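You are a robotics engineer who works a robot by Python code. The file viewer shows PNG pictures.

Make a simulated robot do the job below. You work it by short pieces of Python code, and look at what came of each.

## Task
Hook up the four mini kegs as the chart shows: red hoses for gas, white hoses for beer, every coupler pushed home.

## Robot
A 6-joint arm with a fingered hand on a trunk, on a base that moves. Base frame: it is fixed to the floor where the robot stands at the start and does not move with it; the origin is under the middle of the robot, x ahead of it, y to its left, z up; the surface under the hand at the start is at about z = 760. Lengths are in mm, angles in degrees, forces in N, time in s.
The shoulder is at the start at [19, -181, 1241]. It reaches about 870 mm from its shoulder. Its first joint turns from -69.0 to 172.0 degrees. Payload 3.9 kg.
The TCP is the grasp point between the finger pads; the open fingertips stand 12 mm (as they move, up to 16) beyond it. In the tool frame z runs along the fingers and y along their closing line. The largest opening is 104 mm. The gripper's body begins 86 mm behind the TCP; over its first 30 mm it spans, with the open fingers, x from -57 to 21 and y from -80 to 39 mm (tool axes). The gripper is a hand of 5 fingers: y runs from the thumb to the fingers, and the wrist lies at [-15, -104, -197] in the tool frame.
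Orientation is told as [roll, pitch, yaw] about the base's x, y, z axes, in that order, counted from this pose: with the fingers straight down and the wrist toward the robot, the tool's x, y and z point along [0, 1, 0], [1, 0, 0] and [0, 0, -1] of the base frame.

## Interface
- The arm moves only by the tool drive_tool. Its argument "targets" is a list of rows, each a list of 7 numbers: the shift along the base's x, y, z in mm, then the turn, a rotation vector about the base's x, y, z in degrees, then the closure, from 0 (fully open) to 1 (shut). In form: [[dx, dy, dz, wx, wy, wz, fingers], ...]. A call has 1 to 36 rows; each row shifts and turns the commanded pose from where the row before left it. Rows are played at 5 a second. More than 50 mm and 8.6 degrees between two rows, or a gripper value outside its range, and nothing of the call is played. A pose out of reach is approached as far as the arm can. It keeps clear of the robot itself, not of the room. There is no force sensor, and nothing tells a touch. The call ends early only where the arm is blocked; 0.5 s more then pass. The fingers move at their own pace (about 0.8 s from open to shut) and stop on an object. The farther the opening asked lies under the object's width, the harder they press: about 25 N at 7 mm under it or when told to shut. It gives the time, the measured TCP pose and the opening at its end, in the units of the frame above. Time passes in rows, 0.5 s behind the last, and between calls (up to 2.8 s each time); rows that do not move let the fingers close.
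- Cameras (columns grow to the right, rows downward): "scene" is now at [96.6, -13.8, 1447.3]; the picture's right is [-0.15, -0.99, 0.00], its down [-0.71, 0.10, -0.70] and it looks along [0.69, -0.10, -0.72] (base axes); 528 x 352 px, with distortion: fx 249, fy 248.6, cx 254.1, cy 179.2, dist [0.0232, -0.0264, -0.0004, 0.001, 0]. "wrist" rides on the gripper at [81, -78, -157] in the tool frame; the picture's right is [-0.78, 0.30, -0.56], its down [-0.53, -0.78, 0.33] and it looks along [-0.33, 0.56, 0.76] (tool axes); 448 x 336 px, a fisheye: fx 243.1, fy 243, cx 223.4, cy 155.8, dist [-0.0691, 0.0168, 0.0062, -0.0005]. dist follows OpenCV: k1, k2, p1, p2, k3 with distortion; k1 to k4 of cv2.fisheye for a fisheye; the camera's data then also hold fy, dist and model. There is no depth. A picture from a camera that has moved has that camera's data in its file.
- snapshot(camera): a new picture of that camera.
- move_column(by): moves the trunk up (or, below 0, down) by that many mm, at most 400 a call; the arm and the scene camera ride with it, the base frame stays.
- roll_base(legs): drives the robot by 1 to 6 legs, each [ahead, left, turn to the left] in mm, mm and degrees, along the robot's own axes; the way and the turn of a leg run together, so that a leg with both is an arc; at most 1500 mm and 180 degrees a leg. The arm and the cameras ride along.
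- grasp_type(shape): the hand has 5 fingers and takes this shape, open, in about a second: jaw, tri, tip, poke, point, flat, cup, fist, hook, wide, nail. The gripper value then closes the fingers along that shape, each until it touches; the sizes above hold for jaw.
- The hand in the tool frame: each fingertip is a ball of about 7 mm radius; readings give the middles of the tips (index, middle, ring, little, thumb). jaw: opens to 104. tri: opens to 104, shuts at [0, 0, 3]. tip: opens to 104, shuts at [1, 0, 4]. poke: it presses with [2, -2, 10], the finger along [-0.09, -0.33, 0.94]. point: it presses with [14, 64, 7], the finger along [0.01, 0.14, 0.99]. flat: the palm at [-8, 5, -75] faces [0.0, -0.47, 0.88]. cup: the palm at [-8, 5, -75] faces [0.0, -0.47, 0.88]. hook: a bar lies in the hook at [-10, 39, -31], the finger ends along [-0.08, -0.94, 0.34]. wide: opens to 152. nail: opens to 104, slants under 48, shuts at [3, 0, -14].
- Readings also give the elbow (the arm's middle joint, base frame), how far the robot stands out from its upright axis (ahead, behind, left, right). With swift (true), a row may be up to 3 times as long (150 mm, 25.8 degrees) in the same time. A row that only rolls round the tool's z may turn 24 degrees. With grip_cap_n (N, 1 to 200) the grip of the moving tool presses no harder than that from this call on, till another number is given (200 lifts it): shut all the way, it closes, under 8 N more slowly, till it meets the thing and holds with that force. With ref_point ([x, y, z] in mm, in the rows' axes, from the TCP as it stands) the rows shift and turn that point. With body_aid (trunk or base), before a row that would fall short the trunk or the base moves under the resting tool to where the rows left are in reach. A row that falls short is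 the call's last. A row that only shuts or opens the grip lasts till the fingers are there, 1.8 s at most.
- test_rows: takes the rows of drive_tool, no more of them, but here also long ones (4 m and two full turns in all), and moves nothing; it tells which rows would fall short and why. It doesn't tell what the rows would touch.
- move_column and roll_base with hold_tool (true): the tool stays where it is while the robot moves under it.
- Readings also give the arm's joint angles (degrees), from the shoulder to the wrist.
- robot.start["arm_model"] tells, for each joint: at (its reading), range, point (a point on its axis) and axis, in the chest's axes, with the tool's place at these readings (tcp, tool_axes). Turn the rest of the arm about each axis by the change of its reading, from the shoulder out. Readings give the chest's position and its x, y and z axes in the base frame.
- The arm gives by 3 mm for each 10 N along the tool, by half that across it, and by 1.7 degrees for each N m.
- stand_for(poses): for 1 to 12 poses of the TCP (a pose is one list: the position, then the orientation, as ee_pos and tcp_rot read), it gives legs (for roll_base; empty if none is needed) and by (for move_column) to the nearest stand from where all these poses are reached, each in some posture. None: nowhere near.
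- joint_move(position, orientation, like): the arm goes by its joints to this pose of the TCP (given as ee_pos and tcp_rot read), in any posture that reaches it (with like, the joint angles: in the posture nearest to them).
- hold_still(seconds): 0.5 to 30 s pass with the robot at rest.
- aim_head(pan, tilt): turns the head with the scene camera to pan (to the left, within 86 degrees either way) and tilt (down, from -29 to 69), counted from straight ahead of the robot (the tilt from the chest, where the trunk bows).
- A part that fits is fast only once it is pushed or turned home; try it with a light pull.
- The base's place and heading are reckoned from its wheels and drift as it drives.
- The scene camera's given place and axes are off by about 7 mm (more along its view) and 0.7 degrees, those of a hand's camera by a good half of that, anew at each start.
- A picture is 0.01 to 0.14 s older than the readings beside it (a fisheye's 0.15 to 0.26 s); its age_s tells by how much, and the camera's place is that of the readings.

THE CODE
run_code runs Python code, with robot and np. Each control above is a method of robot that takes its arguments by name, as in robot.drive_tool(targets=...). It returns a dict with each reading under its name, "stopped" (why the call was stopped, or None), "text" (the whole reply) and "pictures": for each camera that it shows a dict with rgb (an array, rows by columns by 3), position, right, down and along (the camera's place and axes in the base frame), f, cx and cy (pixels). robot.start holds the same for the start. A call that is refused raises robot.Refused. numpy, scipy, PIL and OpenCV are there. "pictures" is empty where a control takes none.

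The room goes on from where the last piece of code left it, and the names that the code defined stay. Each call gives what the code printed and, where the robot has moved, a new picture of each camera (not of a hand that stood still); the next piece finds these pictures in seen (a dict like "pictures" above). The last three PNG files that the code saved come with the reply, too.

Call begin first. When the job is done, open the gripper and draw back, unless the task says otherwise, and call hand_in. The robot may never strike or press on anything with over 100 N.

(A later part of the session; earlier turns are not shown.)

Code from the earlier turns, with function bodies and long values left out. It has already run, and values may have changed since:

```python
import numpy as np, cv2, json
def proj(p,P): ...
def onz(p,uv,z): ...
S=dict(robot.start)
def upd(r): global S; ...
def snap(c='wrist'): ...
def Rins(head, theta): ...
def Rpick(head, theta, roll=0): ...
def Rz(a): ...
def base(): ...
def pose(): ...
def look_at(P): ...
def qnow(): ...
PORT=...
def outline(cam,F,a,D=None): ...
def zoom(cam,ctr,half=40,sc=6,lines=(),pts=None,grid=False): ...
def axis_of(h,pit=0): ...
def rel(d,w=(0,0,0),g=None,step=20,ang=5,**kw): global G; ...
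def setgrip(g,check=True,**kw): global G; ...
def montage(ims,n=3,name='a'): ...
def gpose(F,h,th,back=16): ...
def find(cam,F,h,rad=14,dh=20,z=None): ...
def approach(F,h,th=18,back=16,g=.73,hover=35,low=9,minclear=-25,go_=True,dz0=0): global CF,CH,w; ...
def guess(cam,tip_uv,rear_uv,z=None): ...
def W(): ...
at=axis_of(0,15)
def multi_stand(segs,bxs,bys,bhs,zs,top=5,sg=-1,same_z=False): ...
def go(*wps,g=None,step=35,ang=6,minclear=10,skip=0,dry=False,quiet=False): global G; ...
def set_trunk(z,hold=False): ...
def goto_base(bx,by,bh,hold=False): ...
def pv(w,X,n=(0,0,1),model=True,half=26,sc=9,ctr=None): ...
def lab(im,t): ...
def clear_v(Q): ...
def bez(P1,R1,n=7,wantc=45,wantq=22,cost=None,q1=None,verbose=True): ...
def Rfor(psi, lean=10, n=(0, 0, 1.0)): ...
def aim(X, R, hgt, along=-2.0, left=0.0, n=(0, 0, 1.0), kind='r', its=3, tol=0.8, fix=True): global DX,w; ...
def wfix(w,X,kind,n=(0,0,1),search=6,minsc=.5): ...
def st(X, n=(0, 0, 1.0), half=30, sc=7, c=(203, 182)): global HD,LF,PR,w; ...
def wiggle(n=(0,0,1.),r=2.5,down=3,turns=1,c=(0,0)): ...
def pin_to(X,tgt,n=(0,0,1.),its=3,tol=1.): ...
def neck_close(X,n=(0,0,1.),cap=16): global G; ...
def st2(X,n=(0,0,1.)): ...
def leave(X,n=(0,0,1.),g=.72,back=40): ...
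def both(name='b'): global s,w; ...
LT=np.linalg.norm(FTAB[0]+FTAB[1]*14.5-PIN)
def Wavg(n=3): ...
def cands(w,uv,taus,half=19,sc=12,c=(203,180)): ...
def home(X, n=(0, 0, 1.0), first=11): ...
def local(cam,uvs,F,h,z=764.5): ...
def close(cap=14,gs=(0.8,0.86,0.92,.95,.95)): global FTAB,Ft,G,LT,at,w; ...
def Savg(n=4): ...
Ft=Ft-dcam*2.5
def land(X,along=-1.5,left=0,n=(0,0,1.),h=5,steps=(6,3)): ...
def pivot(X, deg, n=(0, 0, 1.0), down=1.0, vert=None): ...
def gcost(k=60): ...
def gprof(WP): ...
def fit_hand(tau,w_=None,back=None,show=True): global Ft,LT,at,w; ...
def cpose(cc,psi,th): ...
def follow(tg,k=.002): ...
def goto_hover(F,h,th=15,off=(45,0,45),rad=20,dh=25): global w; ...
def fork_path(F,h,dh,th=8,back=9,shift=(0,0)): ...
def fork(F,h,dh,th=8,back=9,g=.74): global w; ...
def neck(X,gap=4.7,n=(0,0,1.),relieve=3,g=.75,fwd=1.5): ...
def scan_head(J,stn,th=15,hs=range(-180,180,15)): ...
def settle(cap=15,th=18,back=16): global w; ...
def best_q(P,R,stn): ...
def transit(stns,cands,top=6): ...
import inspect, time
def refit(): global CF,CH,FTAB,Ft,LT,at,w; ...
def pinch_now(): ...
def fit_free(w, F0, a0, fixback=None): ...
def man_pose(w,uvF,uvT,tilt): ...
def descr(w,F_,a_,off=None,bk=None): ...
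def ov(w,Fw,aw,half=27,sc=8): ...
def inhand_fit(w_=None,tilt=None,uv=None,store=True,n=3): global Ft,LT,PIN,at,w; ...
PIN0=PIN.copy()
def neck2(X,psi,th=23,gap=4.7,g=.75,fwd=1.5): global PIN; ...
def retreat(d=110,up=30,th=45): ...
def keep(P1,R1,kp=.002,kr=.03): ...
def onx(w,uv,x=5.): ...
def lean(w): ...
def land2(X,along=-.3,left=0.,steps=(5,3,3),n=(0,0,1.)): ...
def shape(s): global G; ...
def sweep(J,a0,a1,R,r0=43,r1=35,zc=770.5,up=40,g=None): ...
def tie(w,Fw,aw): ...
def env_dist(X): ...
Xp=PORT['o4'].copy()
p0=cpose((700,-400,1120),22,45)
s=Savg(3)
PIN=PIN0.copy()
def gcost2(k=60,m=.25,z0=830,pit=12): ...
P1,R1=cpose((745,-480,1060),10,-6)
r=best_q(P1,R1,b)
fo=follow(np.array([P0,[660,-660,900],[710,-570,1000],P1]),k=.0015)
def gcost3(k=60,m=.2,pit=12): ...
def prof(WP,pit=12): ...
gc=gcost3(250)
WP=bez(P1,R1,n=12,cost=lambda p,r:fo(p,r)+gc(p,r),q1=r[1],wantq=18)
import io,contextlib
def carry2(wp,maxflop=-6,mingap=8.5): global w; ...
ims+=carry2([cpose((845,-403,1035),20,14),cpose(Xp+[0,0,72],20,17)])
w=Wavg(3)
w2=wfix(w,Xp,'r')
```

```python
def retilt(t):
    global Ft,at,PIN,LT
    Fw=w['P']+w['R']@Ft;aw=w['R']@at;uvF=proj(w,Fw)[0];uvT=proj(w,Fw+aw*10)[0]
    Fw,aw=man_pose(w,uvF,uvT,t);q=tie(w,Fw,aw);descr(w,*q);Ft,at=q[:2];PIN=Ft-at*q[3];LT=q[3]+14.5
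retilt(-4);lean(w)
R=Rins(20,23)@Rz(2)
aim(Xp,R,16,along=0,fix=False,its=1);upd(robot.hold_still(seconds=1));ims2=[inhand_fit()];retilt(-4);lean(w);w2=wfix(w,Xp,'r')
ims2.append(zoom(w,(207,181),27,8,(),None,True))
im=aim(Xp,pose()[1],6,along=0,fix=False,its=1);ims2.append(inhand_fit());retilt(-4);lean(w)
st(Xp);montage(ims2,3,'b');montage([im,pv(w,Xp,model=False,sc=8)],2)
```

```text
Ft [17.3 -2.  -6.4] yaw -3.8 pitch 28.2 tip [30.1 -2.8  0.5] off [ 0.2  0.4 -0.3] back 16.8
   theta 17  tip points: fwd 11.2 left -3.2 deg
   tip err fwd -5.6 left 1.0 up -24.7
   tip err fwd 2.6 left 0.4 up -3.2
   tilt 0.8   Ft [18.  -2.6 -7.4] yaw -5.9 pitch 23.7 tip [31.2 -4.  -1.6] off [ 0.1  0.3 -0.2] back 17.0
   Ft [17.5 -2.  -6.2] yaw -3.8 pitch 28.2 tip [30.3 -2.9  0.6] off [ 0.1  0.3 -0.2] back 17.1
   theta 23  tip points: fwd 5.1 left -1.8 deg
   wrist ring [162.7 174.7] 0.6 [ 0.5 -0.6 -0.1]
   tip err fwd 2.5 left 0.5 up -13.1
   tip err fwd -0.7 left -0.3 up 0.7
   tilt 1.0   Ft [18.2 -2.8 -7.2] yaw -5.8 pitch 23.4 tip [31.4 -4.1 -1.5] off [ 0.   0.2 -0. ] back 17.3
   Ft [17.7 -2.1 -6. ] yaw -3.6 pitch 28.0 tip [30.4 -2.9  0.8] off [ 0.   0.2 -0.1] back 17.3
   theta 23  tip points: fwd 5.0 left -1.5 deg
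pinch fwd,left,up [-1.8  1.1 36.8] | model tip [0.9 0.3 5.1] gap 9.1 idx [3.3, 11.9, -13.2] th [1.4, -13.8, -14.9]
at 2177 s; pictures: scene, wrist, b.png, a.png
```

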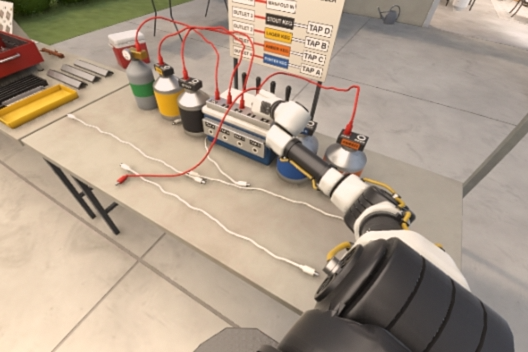

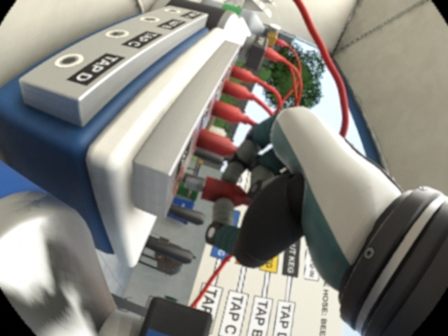

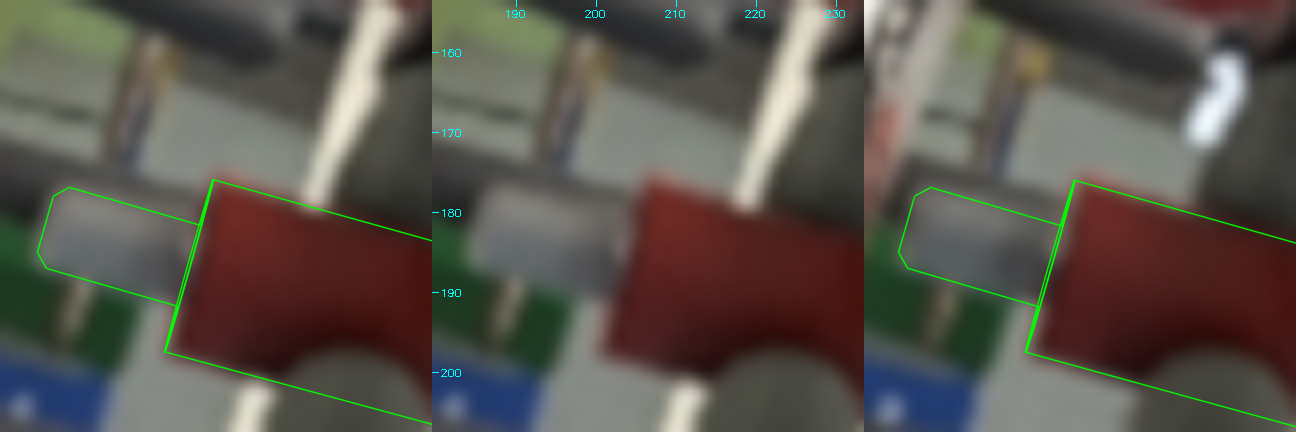

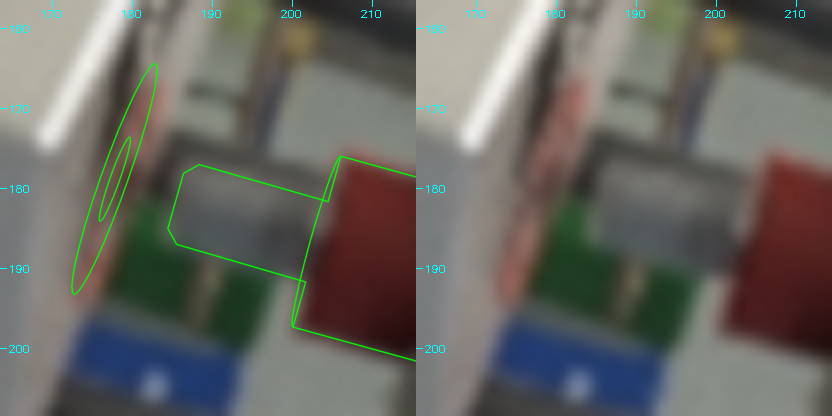

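```python
DX=np.array([.4,-.3,0.]);ims=land2(Xp,along=0,left=0,steps=(5,3,2));montage(ims,3)
```

```text
tip err fwd -0.3 left -1.0 up -0.1
   tip err fwd 0.3 left -0.2 up 0.1
pinch fwd,left,up [-4.   1.3 31.7] | model tip [-1.2  0.5 -0. ] gap 9.1 idx [3.3, 11.9, -13.2] th [1.4, -13.8, -14.9]
pinch fwd,left,up [-4.   2.1 30.1] | model tip [-1.2  1.3 -1.6] gap 9.2 idx [3.3, 11.9, -13.2] th [1.4, -13.8, -14.9]
pinch fwd,left,up [-3.8  0.6 29.7] | model tip [-1.  -0.1 -2. ] gap 9.2 idx [3.3, 11.9, -13.2] th [0.5, -14.5, -14.5]
at 2182 s; pictures: scene, wrist, a.png
```

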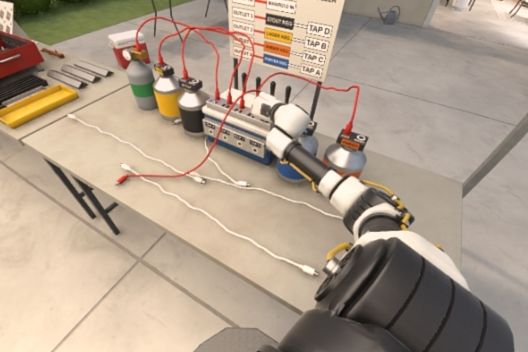

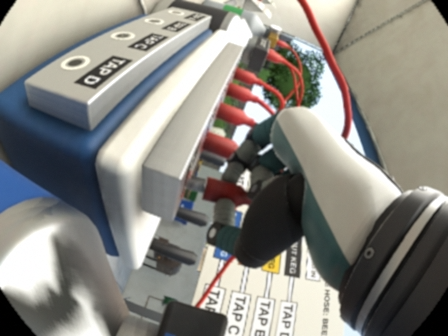

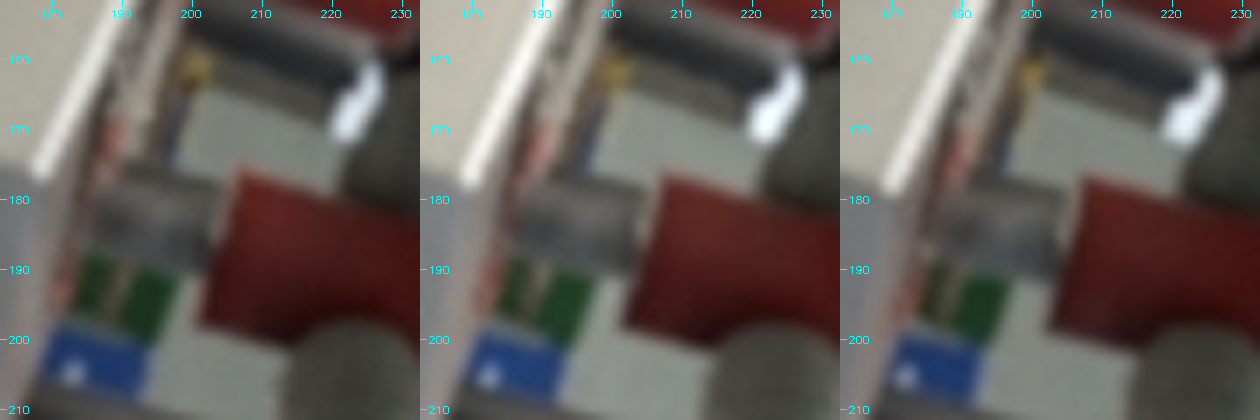

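```python
rel([0,0,11],step=4);upd(robot.hold_still(seconds=.5));ims2=[inhand_fit()];retilt(-4);lean(w);ims2.append(zoom(w,(207,181),27,8,(),None,True));st(Xp)
ims=land2(Xp,along=2.0,left=1.3,steps=(5,3,2));montage(ims,3);montage(ims2,2,'b')
```

```text
tilt 0.8   Ft [17.8 -2.9 -7.3] yaw -5.9 pitch 23.8 tip [31.  -4.3 -1.4] off [-0.1  0.1  0.1] back 17.1
   Ft [17.3 -2.3 -6.1] yaw -3.8 pitch 28.2 tip [30.  -3.2  0.8] off [-0.1  0.1  0.1] back 17.1
   theta 23  tip points: fwd 5.1 left -1.7 deg
pinch fwd,left,up [-4.   0.5 36.3] | model tip [-1.2 -0.5  4.8] gap 9.2 idx [3.3, 11.9, -13.2] th [1.3, -13.8, -15.4]
   tip err fwd 3.2 left 1.8 up -0.7
   tip err fwd -0.1 left -0.2 up -0.2
pinch fwd,left,up [ 0.3  2.4 30.7] | model tip [ 3.1  1.4 -0.8] gap 9.2 idx [3.3, 11.9, -13.2] th [1.3, -13.8, -15.4]
pinch fwd,left,up [-0.3  2.1 27.9] | model tip [ 2.6  1.1 -3.5] gap 9.2 idx [3.3, 11.9, -13.2] th [1.3, -13.8, -15.4]
pinch fwd,left,up [-0.6  2.1 26.7] | model tip [ 2.2  1.2 -4.8] gap 9.3 idx [3.3, 11.9, -13.2] th [1.3, -13.8, -15.4]
at 2190 s; pictures: scene, wrist, a.png, b.png
```

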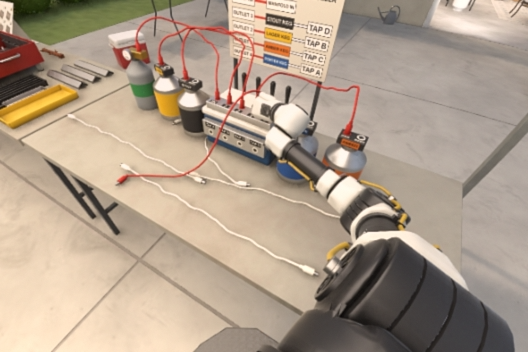

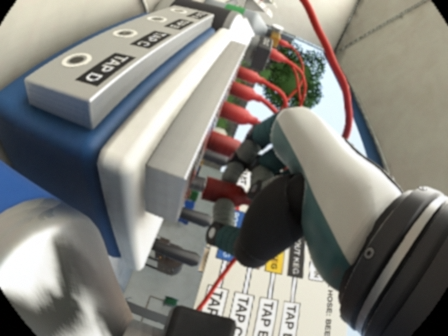

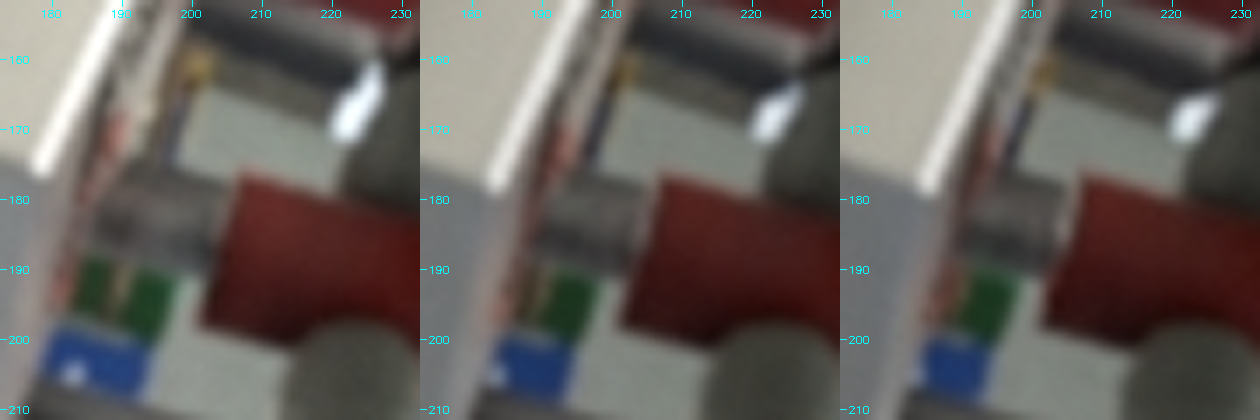

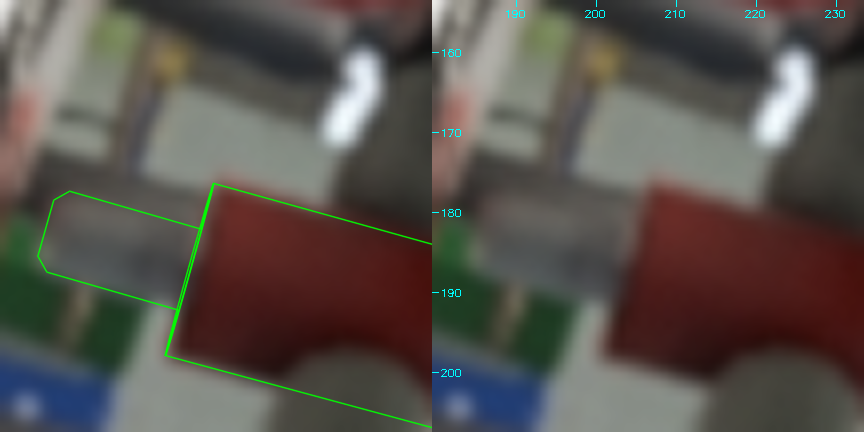

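```python
def deepen(X,psi,d=(0,0),gap=5.3,tgt=-9.3,neck=True):
    ims=[];rel(HD*d[0]+LF*d[1]+np.array([0,0,-3.]),step=2);ims.append(st2(X))
    for i in range(3):
        if PR[2]-LT<tgt: break
        rel([0,0,-2.5],step=3);ims.append(st2(X))
    if neck and PR[2]-LT<tgt+1: ims+=neck2(X,psi,gap=gap)
    return ims
ims=deepen(Xp,20,(1,-.5));montage(ims,4)
```

```text
pinch fwd,left,up [-0.1  1.7 25.1] | model tip [ 2.7  0.8 -6.4] gap 9.3 idx [3.3, 11.9, -13.2] th [1.3, -13.8, -15.4]
pinch fwd,left,up [-0.4  2.  23.5] | model tip [ 2.5  1.1 -8. ] gap 9.3 idx [3.3, 11.9, -13.2] th [-0.5, -13.8, -14.9]
pinch fwd,left,up [-0.6  1.6 23.1] | model tip [ 2.4  0.8 -8.3] gap 9.4 idx [3.3, 11.9, -13.2] th [-0.5, -13.8, -14.9]
pinch fwd,left,up [-0.8  1.3 21.7] | model tip [ 2.2  0.6 -9.8] gap 9.2 idx [8.8, 12.7, -12.0] th [-0.5, -13.8, -14.9]
pinch fwd,left,up [-0.8  3.7 26.6] | model tip [ 2.8  0.9 -4.2] gap 25.7 idx [2.3, 19.8, -14.1] th [3.1, -21.4, -14.7]
pinch fwd,left,up [ 1.8 -0.8 38. ] | model tip [ 5.4 -3.6  7.2] gap 25.7 idx [2.3, 19.8, -14.1] th [3.1, -21.4, -14.7]
at 2200 s; pictures: scene, wrist, a.png
```

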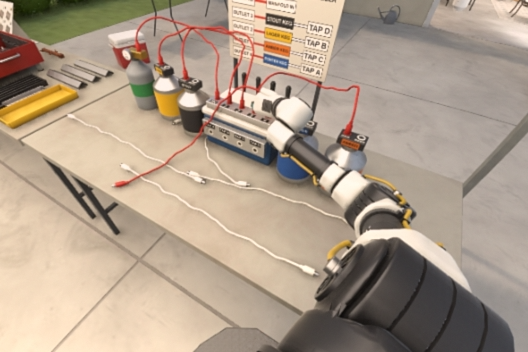

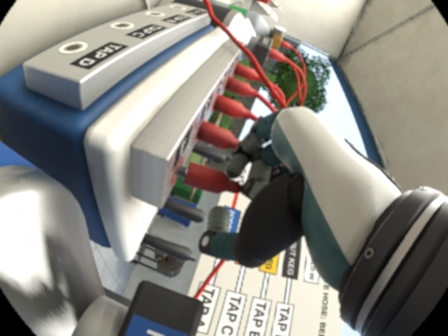

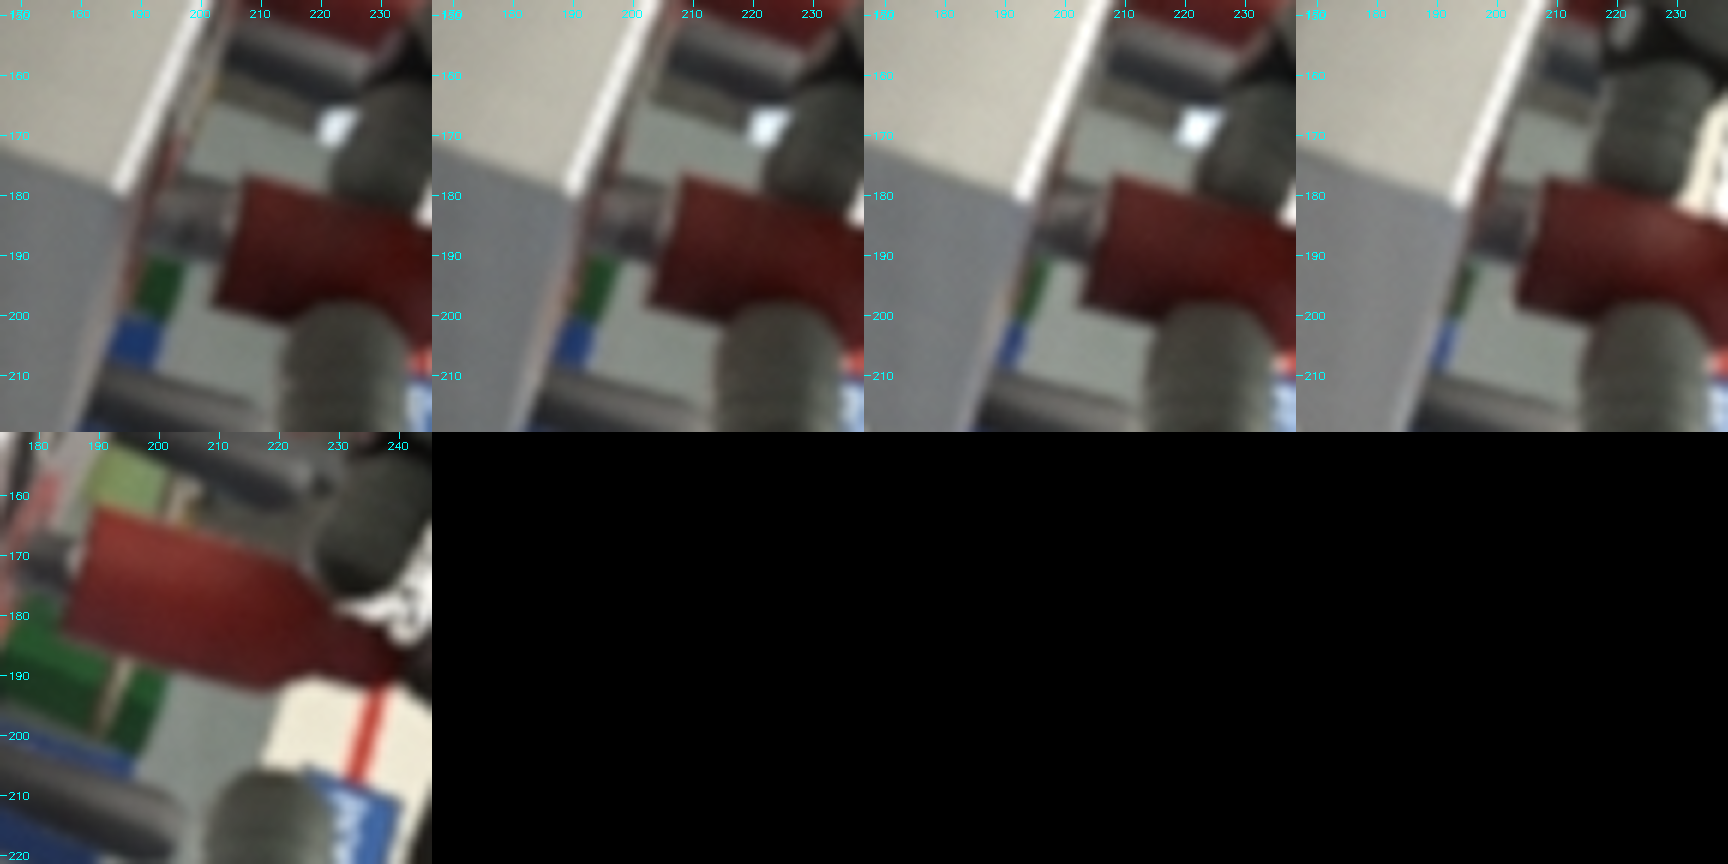

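```python
ims=[pin_to(Xp,(1.0,3.5,39),tol=1.2)];ims.append(neck_close(Xp,cap=13))
if 6.5<S['finger_gap']<12: ims.append(pin_to(Xp,(.5,.3,38.5),tol=1.2,its=2))
montage(ims,4)
```

```text
pinch fwd,left,up [ 1.8 -0.8 38. ] | model tip [ 5.4 -3.6  7.2] gap 25.7 idx [2.3, 19.8, -14.1] th [3.1, -21.4, -14.7]
pinch fwd,left,up [ 1.1  3.3 39.2] | model tip [4.8 0.5 8.4] gap 25.7 idx [2.3, 19.8, -14.1] th [3.1, -21.4, -14.7]
pinch fwd,left,up [ 0.1  4.  40.5] | model tip [3.8 1.2 9.7] gap 7.8 idx [3.5, 10.7, -14.2] th [3.0, -13.6, -15.2]
pinch fwd,left,up [ 0.2  4.  40.5] | model tip [3.8 1.2 9.7] gap 7.8 idx [3.5, 10.7, -14.2] th [3.0, -13.6, -15.2]
pinch fwd,left,up [ 1.2  1.  40.5] | model tip [ 4.9 -1.7  9.7] gap 7.1 idx [4.5, 9.7, -13.6] th [3.1, -12.6, -14.9]
pinch fwd,left,up [ 1.2  0.  39.4] | model tip [ 4.9 -2.7  8.5] gap 7.1 idx [4.5, 9.7, -13.6] th [3.1, -12.6, -14.9]
at 2206 s; pictures: scene, wrist, a.png
```

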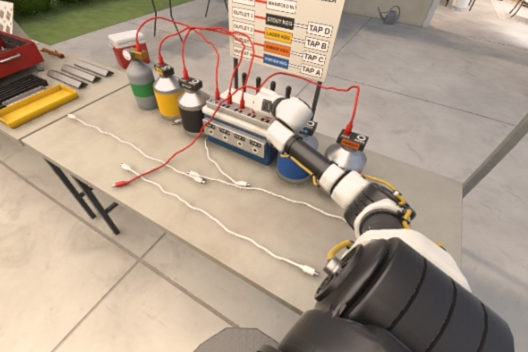

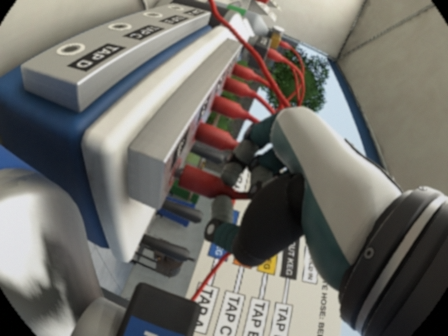

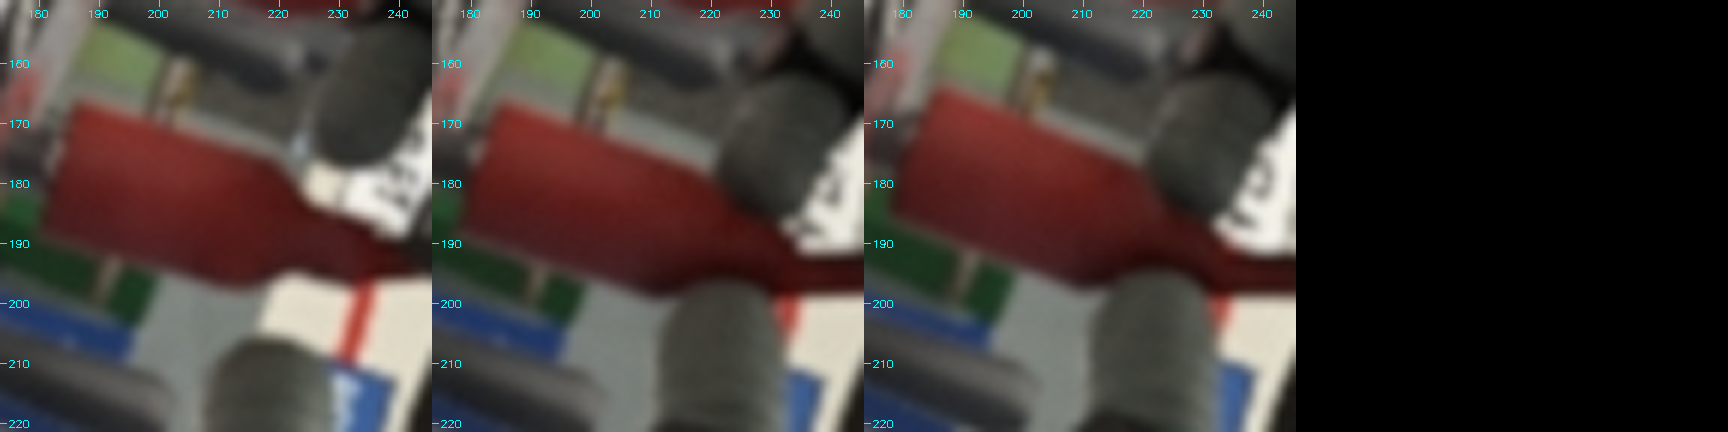

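```python
ims=home(Xp,first=12);montage(ims,4)
```

```text
pinch fwd,left,up [ 0.1  0.5 32.5] | model tip [ 3.9 -2.   1.6] gap 7.5 idx [4.0, 10.7, -13.1] th [1.7, -12.1, -15.7]
pinch fwd,left,up [-0.3 -0.5 30.8] | model tip [ 3.5 -3.1 -0. ] gap 7.6 idx [4.0, 10.7, -13.1] th [-0.1, -11.5, -15.4]
at 2211 s; pictures: scene, wrist, a.png
```

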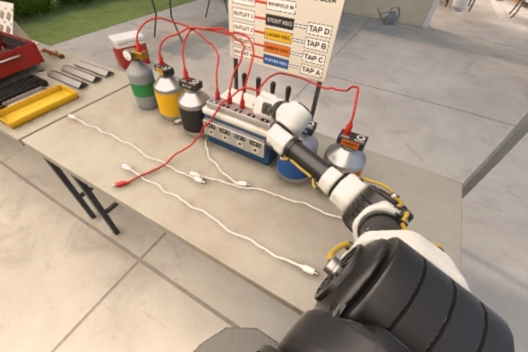

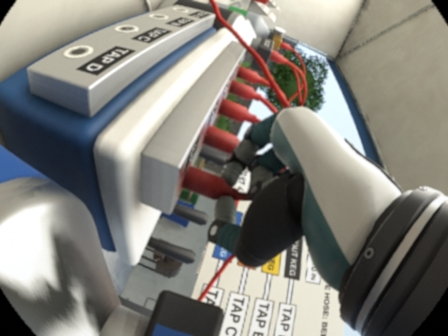

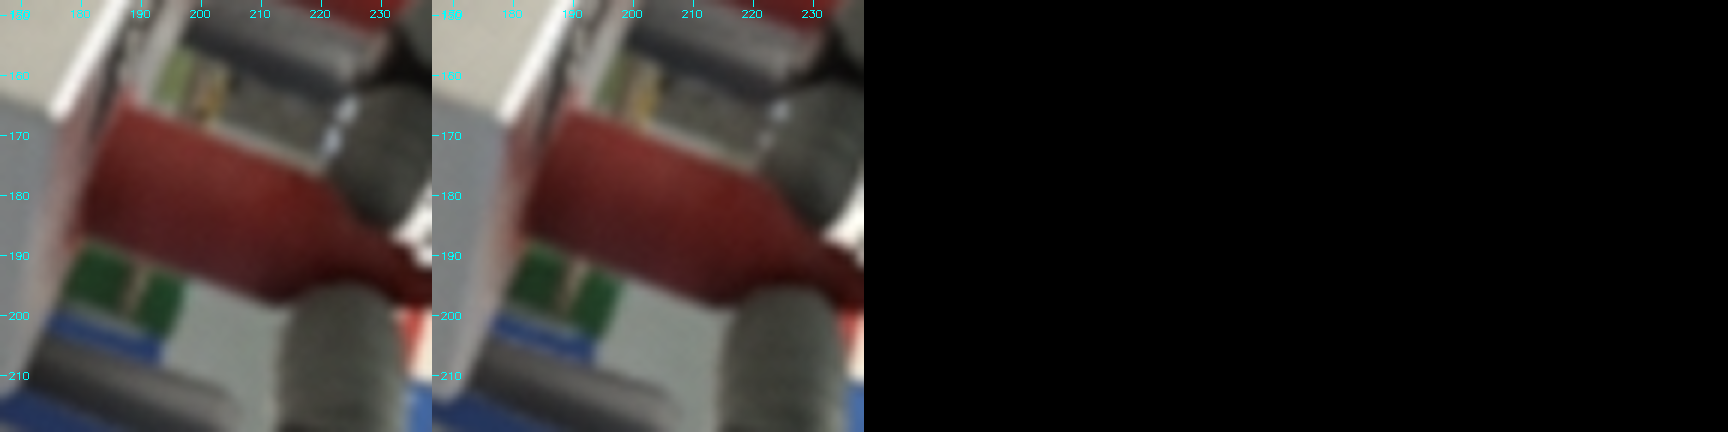

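```python
ims=[leave(Xp)];montage(ims,1,'b')
b=tuple(base())+(S['chest position'][2],)
p0=cpose((760,-470,1030),20,40);r=best_q(*p0,b);print(r);WP=bez(*p0,n=3,wantc=50,q1=r[1],cost=keep(*p0));go(*WP,quiet=True,minclear=5)
look_at((650,-280,900));s=Savg(3);SS=s;montage([zoom(s,(264,176),130,5)],1);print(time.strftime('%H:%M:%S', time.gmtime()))
```

```text
(-99, None)
Traceback (most recent call last):
  File "code375", line 3, in <module>
    p0=cpose((760,-470,1030),20,40);r=best_q(*p0,b);print(r);WP=bez(*p0,n=3,wantc=50,q1=r[1],cost=keep(*p0));go(*WP,quiet=True,minclear=5)
                                                                ~~~^^^^^^^^^^^^^^^^^^^^^^^^^^^^^^^^^^^^^^^^^
  File "code141", line 13, in bez
    qs=[q for q in ik(P1,R1) if np.sign(q[5])==np.sign(q0[5])];assert qs,'no ik'
                                                                      ^^
AssertionError: no ik
at 2214 s; pictures: scene, wrist, b.png
```

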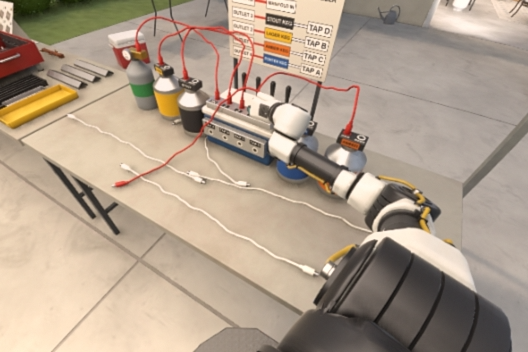

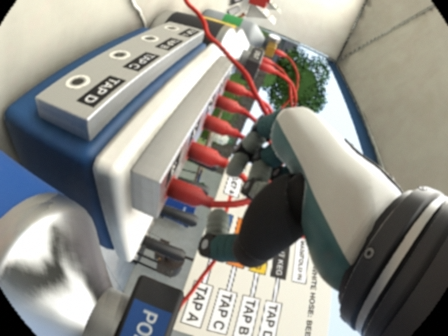

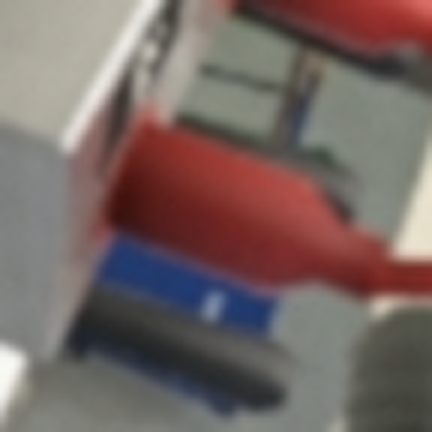

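```python
def first_ok(cds,minq=15):
    b=tuple(base())+(S['chest position'][2],)
    for cd in cds:
        p=cpose(*cd);r=best_q(*p,b)
        if r[0]>=minq: return p,r[1]
p0,q1=first_ok([((760,-470,1020),20,25),((760,-470,1020),15,20),((740,-450,1020),15,20),((740,-450,1020),10,10)])
WP=bez(*p0,n=3,wantc=50,q1=q1,cost=keep(*p0));go(*WP,quiet=True,minclear=5);set_trunk(1338)
look_at((650,-280,900)); s=Savg(3); SS=s; montage([zoom(s,(264,176),130,5)],1)
```

```text
bez clear 46.0 qual 27.0
   [ 774. -428. 1014.] x [-0.35 -0.11 -0.93] z [ 0.89  0.27 -0.36] [-3, 55, 0, 108, -7, -47, -10] 83.0 [29.]
   [ 773. -441. 1012.] x [-0.33 -0.09 -0.94] z [ 0.91  0.23 -0.34] [-6, 56, 0, 109, -11, -50, -6] 82.0 [29.]
   [ 750. -440. 1017.] x [-0.33 -0.09 -0.94] z [ 0.91  0.25 -0.34] [-5, 53, 0, 113, -12, -52, -9] 105.0 [32.]
trunk 1335.0 None []
at 2219 s; pictures: scene, wrist, a.png
```

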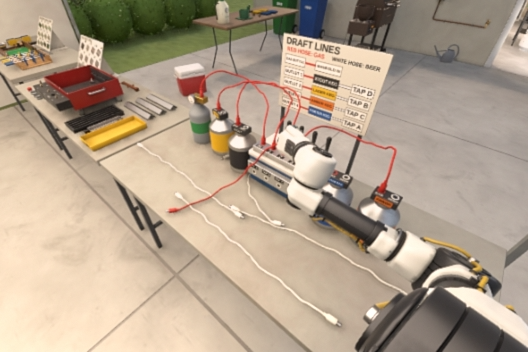

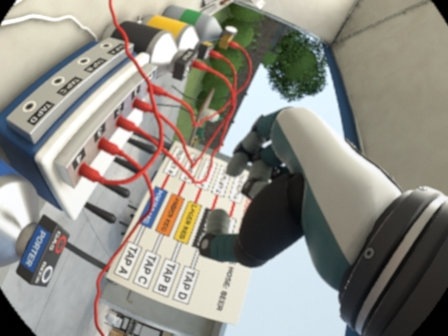

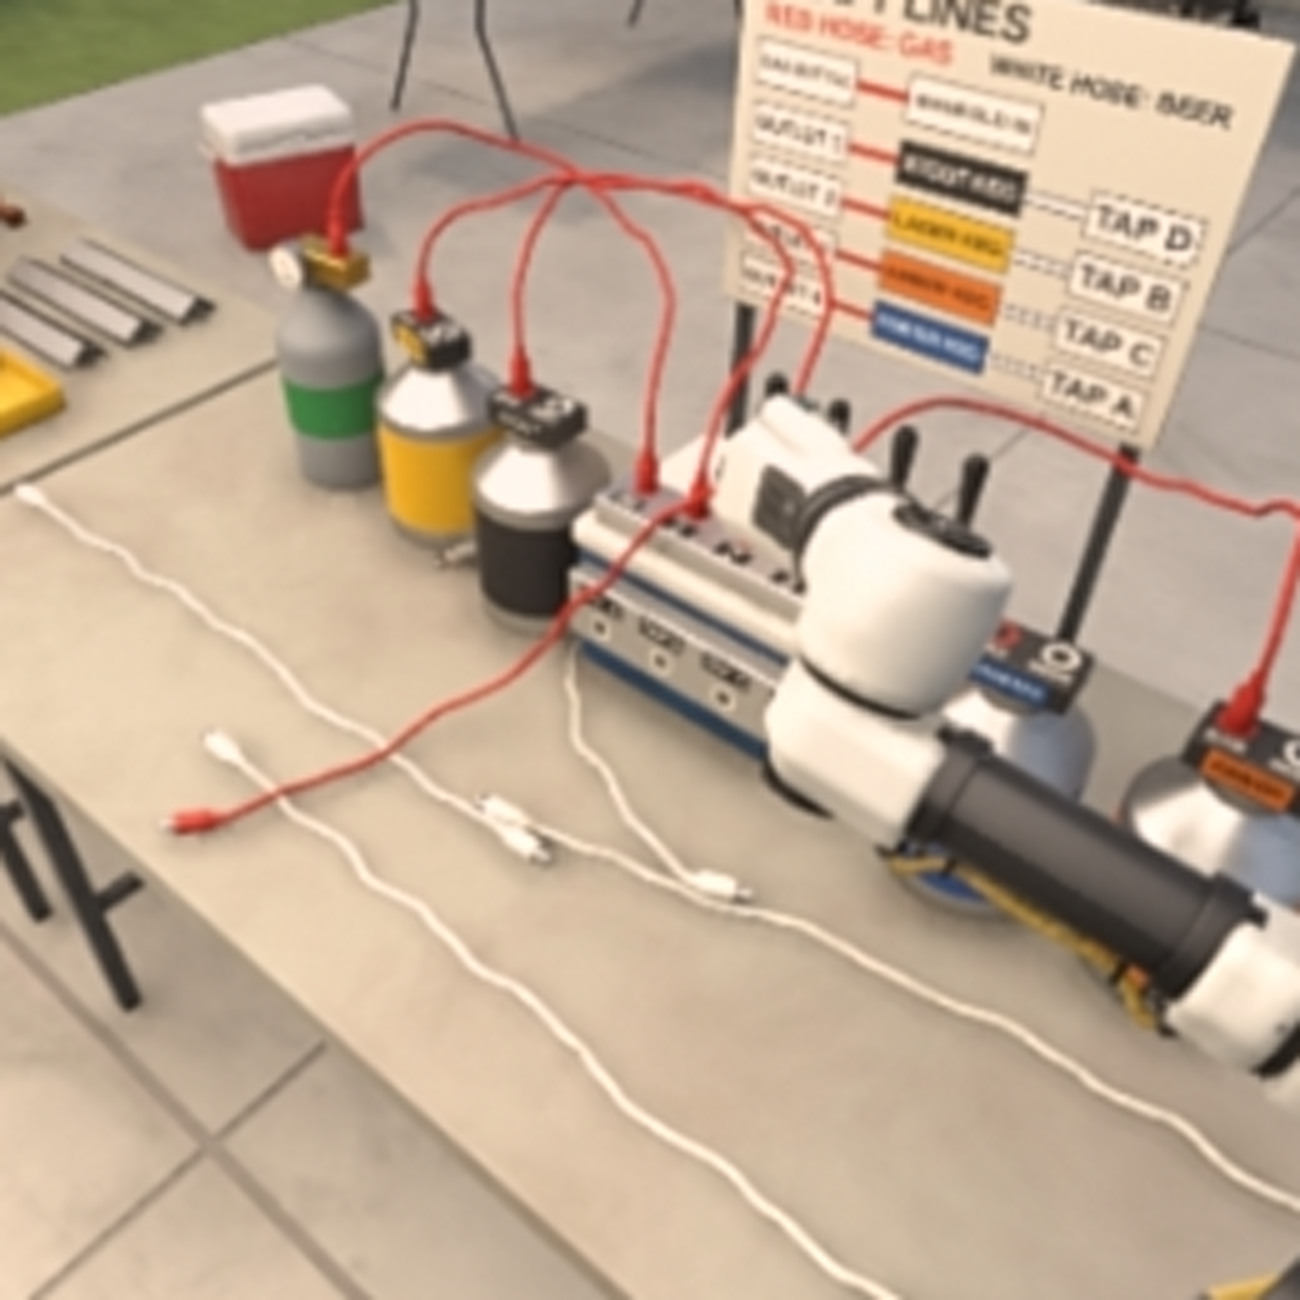

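```python
F,h=guess(SS,(134+160/5-.5,46+826/5-.5),(134+228/5-.5,46+816/5-.5));print(F,h)
Pg,Rg=gpose(F,h,18,16);XP=PORT['porterG']
segA=[[(F-Rg@np.array([40,0,45.]),Rg),(Pg+[0,0,50],Rg),(Pg,Rg),(Pg+[20,-30,80],Rpick(h+10,8)),(np.array([460,-210,900.]),Rpick(192,5))]]
r=multi_stand(segA,range(0,161,40),range(-560,-239,40),range(50,81,5),(1280,1340),top=8)
print()
segB=[[(np.array([580,-600,900.]),Rpick(192,5)),(np.array([620,-640,900.]),Rpick(225,5))],[cpose((780,-570,1100),0,-6),cpose((830,-540,1090),10,8)],[cpose(XP+[0,0,80],15,15),cpose(XP+[0,0,25],15,20)]]
r=multi_stand(segB,range(120,241,40),range(-880,-639,40),range(50,81,5),(1220,1280,1340),top=8)
```

```text
[417.76030774 -83.95848985 769.5       ] 149.21461602209294
40 (0, -520, 75) [(40, 1340, [12, 18, 0, 74, 28, -47, 13])]
39 (0, -560, 75) [(39, 1280, [18, 18, 0, 79, 25, -56, 17])]
38 (40, -560, 80) [(38, 1340, [11, 16, 0, 75, 21, -46, 20])]
38 (0, -480, 70) [(38, 1340, [10, 16, 0, 78, 28, -50, 9])]
36 (0, -520, 70) [(36, 1280, [16, 15, 0, 84, 25, -59, 13])]
36 (0, -560, 80) [(36, 1340, [14, 21, 0, 69, 28, -45, 16])]
36 (0, -440, 65) [(36, 1340, [8, 14, 0, 82, 29, -52, 5])]
36 (40, -520, 75) [(36, 1340, [9, 14, 0, 80, 21, -49, 16])]

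36 (160, -880, 70) [(36, 1340, [-3, 33, 0, 111, 51, -71, -20]), (37, 1220, [9, 32, 0, 112, -38, -48, -32]), (39, 1220, [21, 44, 0, 97, 11, -41, -49])]
34 (120, -880, 70) [(34, 1340, [0, 38, 0, 104, 58, -68, -23]), (38, 1220, [9, 39, 0, 106, -36, -44, -25]), (35, 1220, [25, 45, 0, 89, 18, -37, -55])]
33 (200, -880, 70) [(33, 1340, [-5, 26, 0, 116, 44, -75, -18]), (41, 1280, [2, 22, 0, 108, -53, -41, -26]), (42, 1220, [18, 41, 0, 104, 6, -46, -46])]
32 (160, -840, 65) [(32, 1340, [-4, 31, 0, 113, 52, -74, -23]), (36, 1280, [3, 26, 0, 106, -49, -36, -24]), (40, 1220, [21, 41, 0, 100, 15, -42, -55])]
31 (160, -800, 65) [(31, 1340, [-13, 41, 0, 118, 57, -65, -20]), (34, 1280, [-6, 37, 0, 111, -50, -40, -12]), (32, 1220, [10, 53, 0, 105, 13, -37, -39])]
31 (200, -840, 65) [(31, 1340, [-6, 25, 0, 118, 45, -77, -22]), (37, 1280, [1, 19, 0, 111, -51, -37, -31]), (42, 1220, [18, 38, 0, 107, 9, -47, -51])]
31 (120, -840, 65) [(31, 1280, [-1, 46, 0, 115, 64, -72, -17]), (40, 1220, [9, 36, 0, 109, -34, -42, -31]), (37, 1220, [26, 42, 0, 92, 21, -39, -61])]
30 (120, -760, 60) [(33, 1340, [-10, 45, 0, 113, 66, -65, -28]), (30, 1220, [-3, 50, 0, 115, -35, -42, -14]), (34, 1220, [17, 50, 0, 99, 27, -35, -57])]
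at 2219 s; pictures: none, as the robot has not moved
```

```python
PIN=PIN0.copy();goto_base(20,-520,72);print(pose()[0]);setgrip(.74);b=tuple(base())+(S['chest position'][2],)
R=Rpick(h,17);P1=F-R@np.array([40,0,55.]);r=best_q(P1,R,b);print(r)
WP=bez(P1,R,n=8,wantc=70,q1=r[1],cost=follow(np.array([pose()[0],[500,-180,1000],P1]),.002));go(*WP,step=35,ang=7,quiet=True)
w=W();F,h,rms,wm=find(w,F,h,25,20);print(F,h,rms,wm)
montage([zoom(w,proj(w,F)[0]+[20,5],60,6,outline(w,F,axis_of(h)))],1)
```

```text
base [19.2, -520.1, 71.8] None []
[ 684.4 -238.5 1126.1]
(np.float64(40.91793353170954), array([ 13.14394385,  12.91793353,   0.        ,  77.20425752,
        22.06567801, -51.39950419,  12.20016723]))
bez clear 55.0 qual 30.0
   [ 624. -221. 1087.] x [-0.57  0.08 -0.82] z [ 0.82  0.12 -0.55] [-5, 43, 0, 117, -6, -55, -9] 233.0 [32.]
   [ 576. -205. 1054.] x [-0.74  0.15 -0.66] z [ 0.68  0.19 -0.71] [-4, 35, 0, 119, -1, -56, -6] 247.0 [30.]
   [ 538. -190. 1022.] x [-0.85  0.19 -0.48] z [ 0.52  0.23 -0.82] [-4, 29, 0, 119, 3, -56, -3] 234.0 [30.]
   [ 511. -176.  987.] x [-0.92  0.23 -0.3 ] z [ 0.36  0.25 -0.9 ] [-2, 24, 0, 116, 7, -56, 0] 224.0 [33.]
   [ 492. -160.  948.] x [-0.95  0.27 -0.13] z [ 0.2   0.25 -0.95] [0, 20, 0, 110, 11, -55, 3] 187.0 [39.]
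   [ 480. -145.  904.] x [-0.94  0.33  0.03] z [ 0.04  0.22 -0.97] [3, 17, 0, 102, 15, -54, 6] 145.0 [45.]
   [ 471. -129.  857.] x [-0.9   0.4   0.18] z [-0.11  0.19 -0.98] [7, 15, 0, 91, 18, -53, 9] 100.0 [43.]
   [ 464. -114.  810.] x [-0.82  0.49  0.3 ] z [-0.25  0.15 -0.96] [13, 13, 0, 77, 22, -51, 12] 55.0 [41.]
[429.01794368 -99.80805249 769.5       ] 148.50556283557418 0.2250589534134817 1.0
at 2231 s; pictures: scene, wrist, a.png
```

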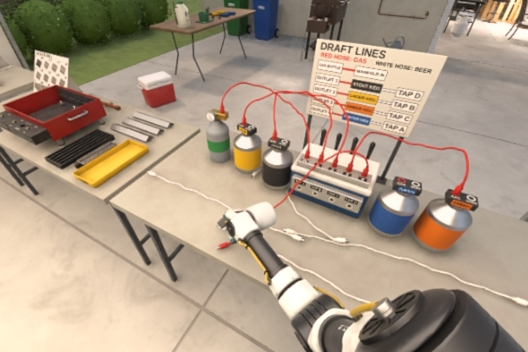

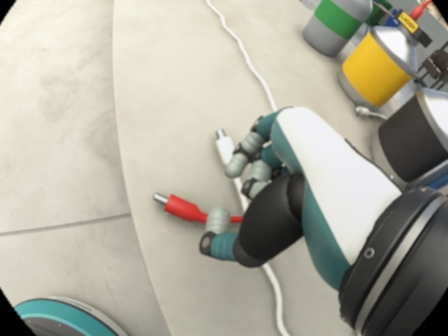

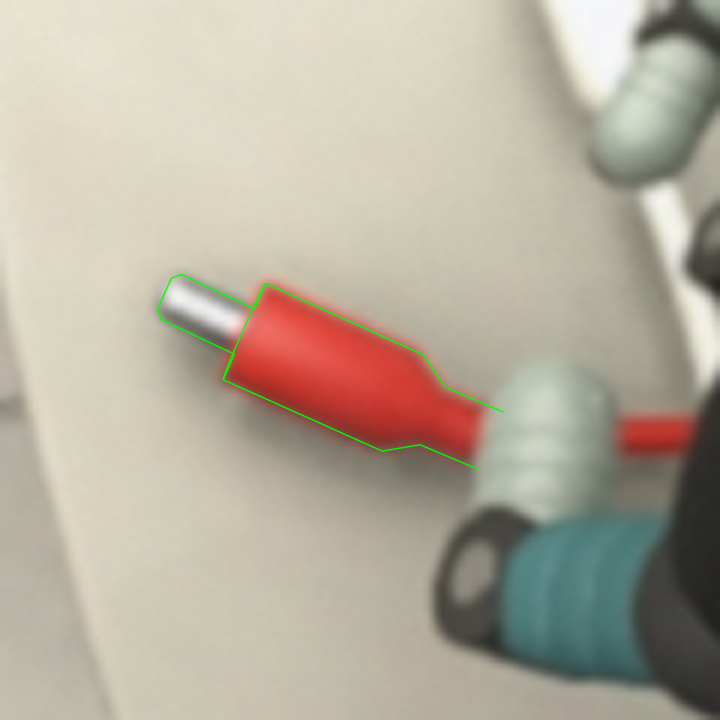

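```python
J=F-axis_of(h)*38;hp=onz(w,[(240,219.5)],766.)[0];d=J-hp;hh=np.degrees(np.arctan2(d[1],d[0]));print(J,hp,hh)
F,h,im=fork(F,h,hh-h+8,th=8,back=9,g=.76);montage([im],1)
```

```text
[ 461.42019748 -119.65985211  769.5       ] [ 498.23649686 -125.49560012  766.        ] 170.99298762054227
  forked [ 424.9 -112.1  769.5] 169.9 0.25 1.0
at 2238 s; pictures: scene, wrist, a.png
```

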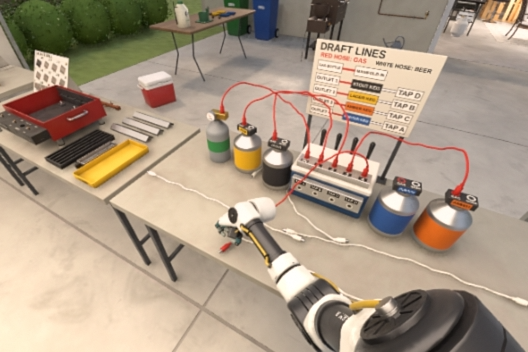

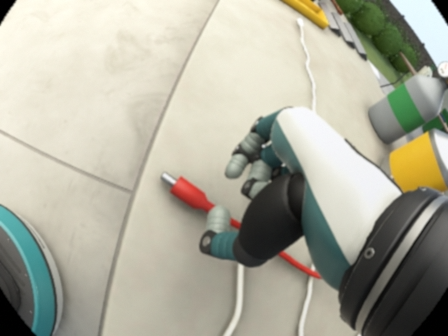

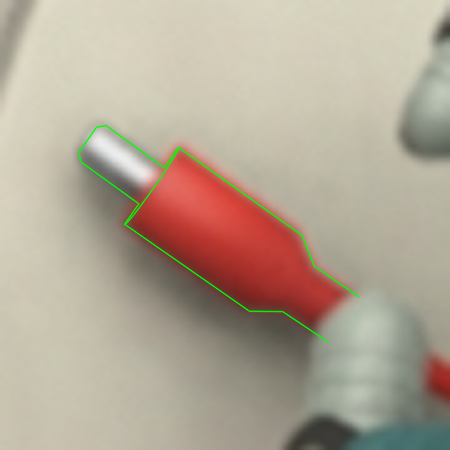

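```python
ims,ok=approach(F,h,18,16,g=.74,hover=25,dz0=.5);print(ok)
if ok: close(17);ims.append(refit())
montage(ims,4)
```

```text
go 3 {'ok': True, 'margin': 38, 'clear': (24, 'table', 2), 'dq': 3, 'q': [18, 15, 0, 67, 42, -55, -18]}
  fit [ 424.7 -113.1  769.5] 170.8 0.2 0.69 [ 438.  -114.1  777.5]
  fit [ 424.8 -113.4  769.5] 171.5 0.26 0.65 [ 439.  -115.6  764.8]
  down [ 424.3 -112.8  769.5] 168.5 0.27 rest [-1.  -0.7 -0.5] [ 0.   0.1 -3. ]
True
  closed [18.2  0.9 -8.6] [0.949 0.04  0.313] 0.22 L 30.8 [[3.3, 13.2, -13.8], [2.3, -14.2, -16.3]] 12.5
  refit [18.3  0.8 -8.6] [0.949 0.037 0.313] 0.28 L 30.9 12.5
at 2246 s; pictures: scene, wrist, a.png
```

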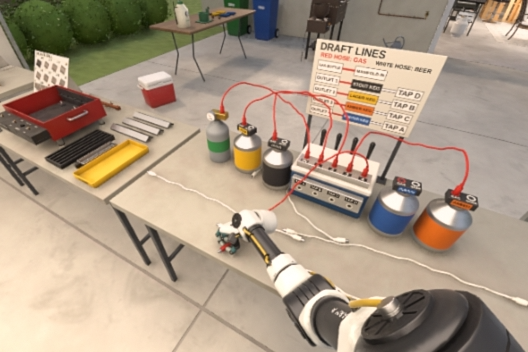

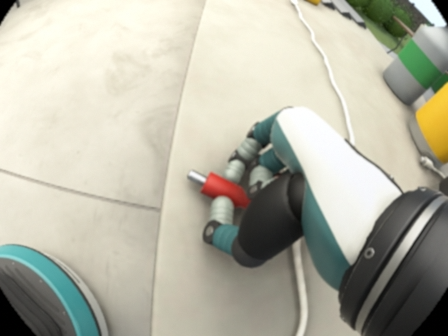

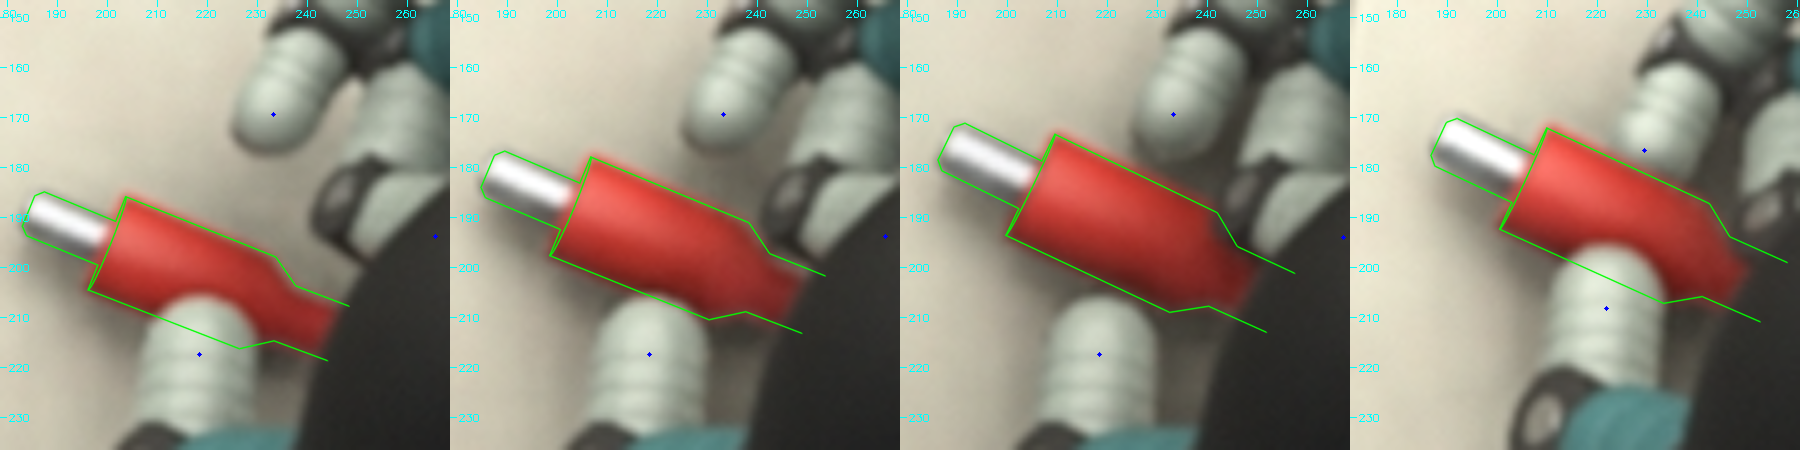

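```python
rel([0,0,20],step=8);b=tuple(base())+(S['chest position'][2],)
print([(c,round(best_q(np.array(c,float),Rpick(182,8),b)[0])) for c in [(420,-180,860),(400,-230,900),(380,-260,900),(380,-280,920)]])
ims=carry2([(np.array([425,-150,850.]),Rpick(174,10)),(np.array([400,-240,900.]),Rpick(184,8))])
look_at((650,-420,880));sc=[snap('scene')['rgb']]
goto_base(90,-685,70);w=W();ims.append(cv2.resize(inhand_fit(w),(300,300)));print(pose()[0],S['finger_gap']);sc.append(snap('scene')['rgb'])
montage(ims,4);montage(sc,2,'b')
```

```text
[((420, -180, 860), 48), ((400, -230, 900), 32), ((380, -260, 900), 26), ((380, -280, 920), 20)]
0 [ 423. -149.  850.] gap 12.2 pitch 19 yaw 5
1 [ 400. -241.  900.] gap 12.1 pitch 15 yaw -4
base [91.0, -684.4, 70.2] None []
   tilt 6.0   Ft [22.  -0.7 -9.5] yaw 6.0 pitch 11.6 tip [36.1  0.8 -6.6] off [-0.2 -1.3  1.8] back 16.7
[ 479.9 -416.   900.3] 12.6
at 2259 s; pictures: scene, wrist, a.png, b.png
```

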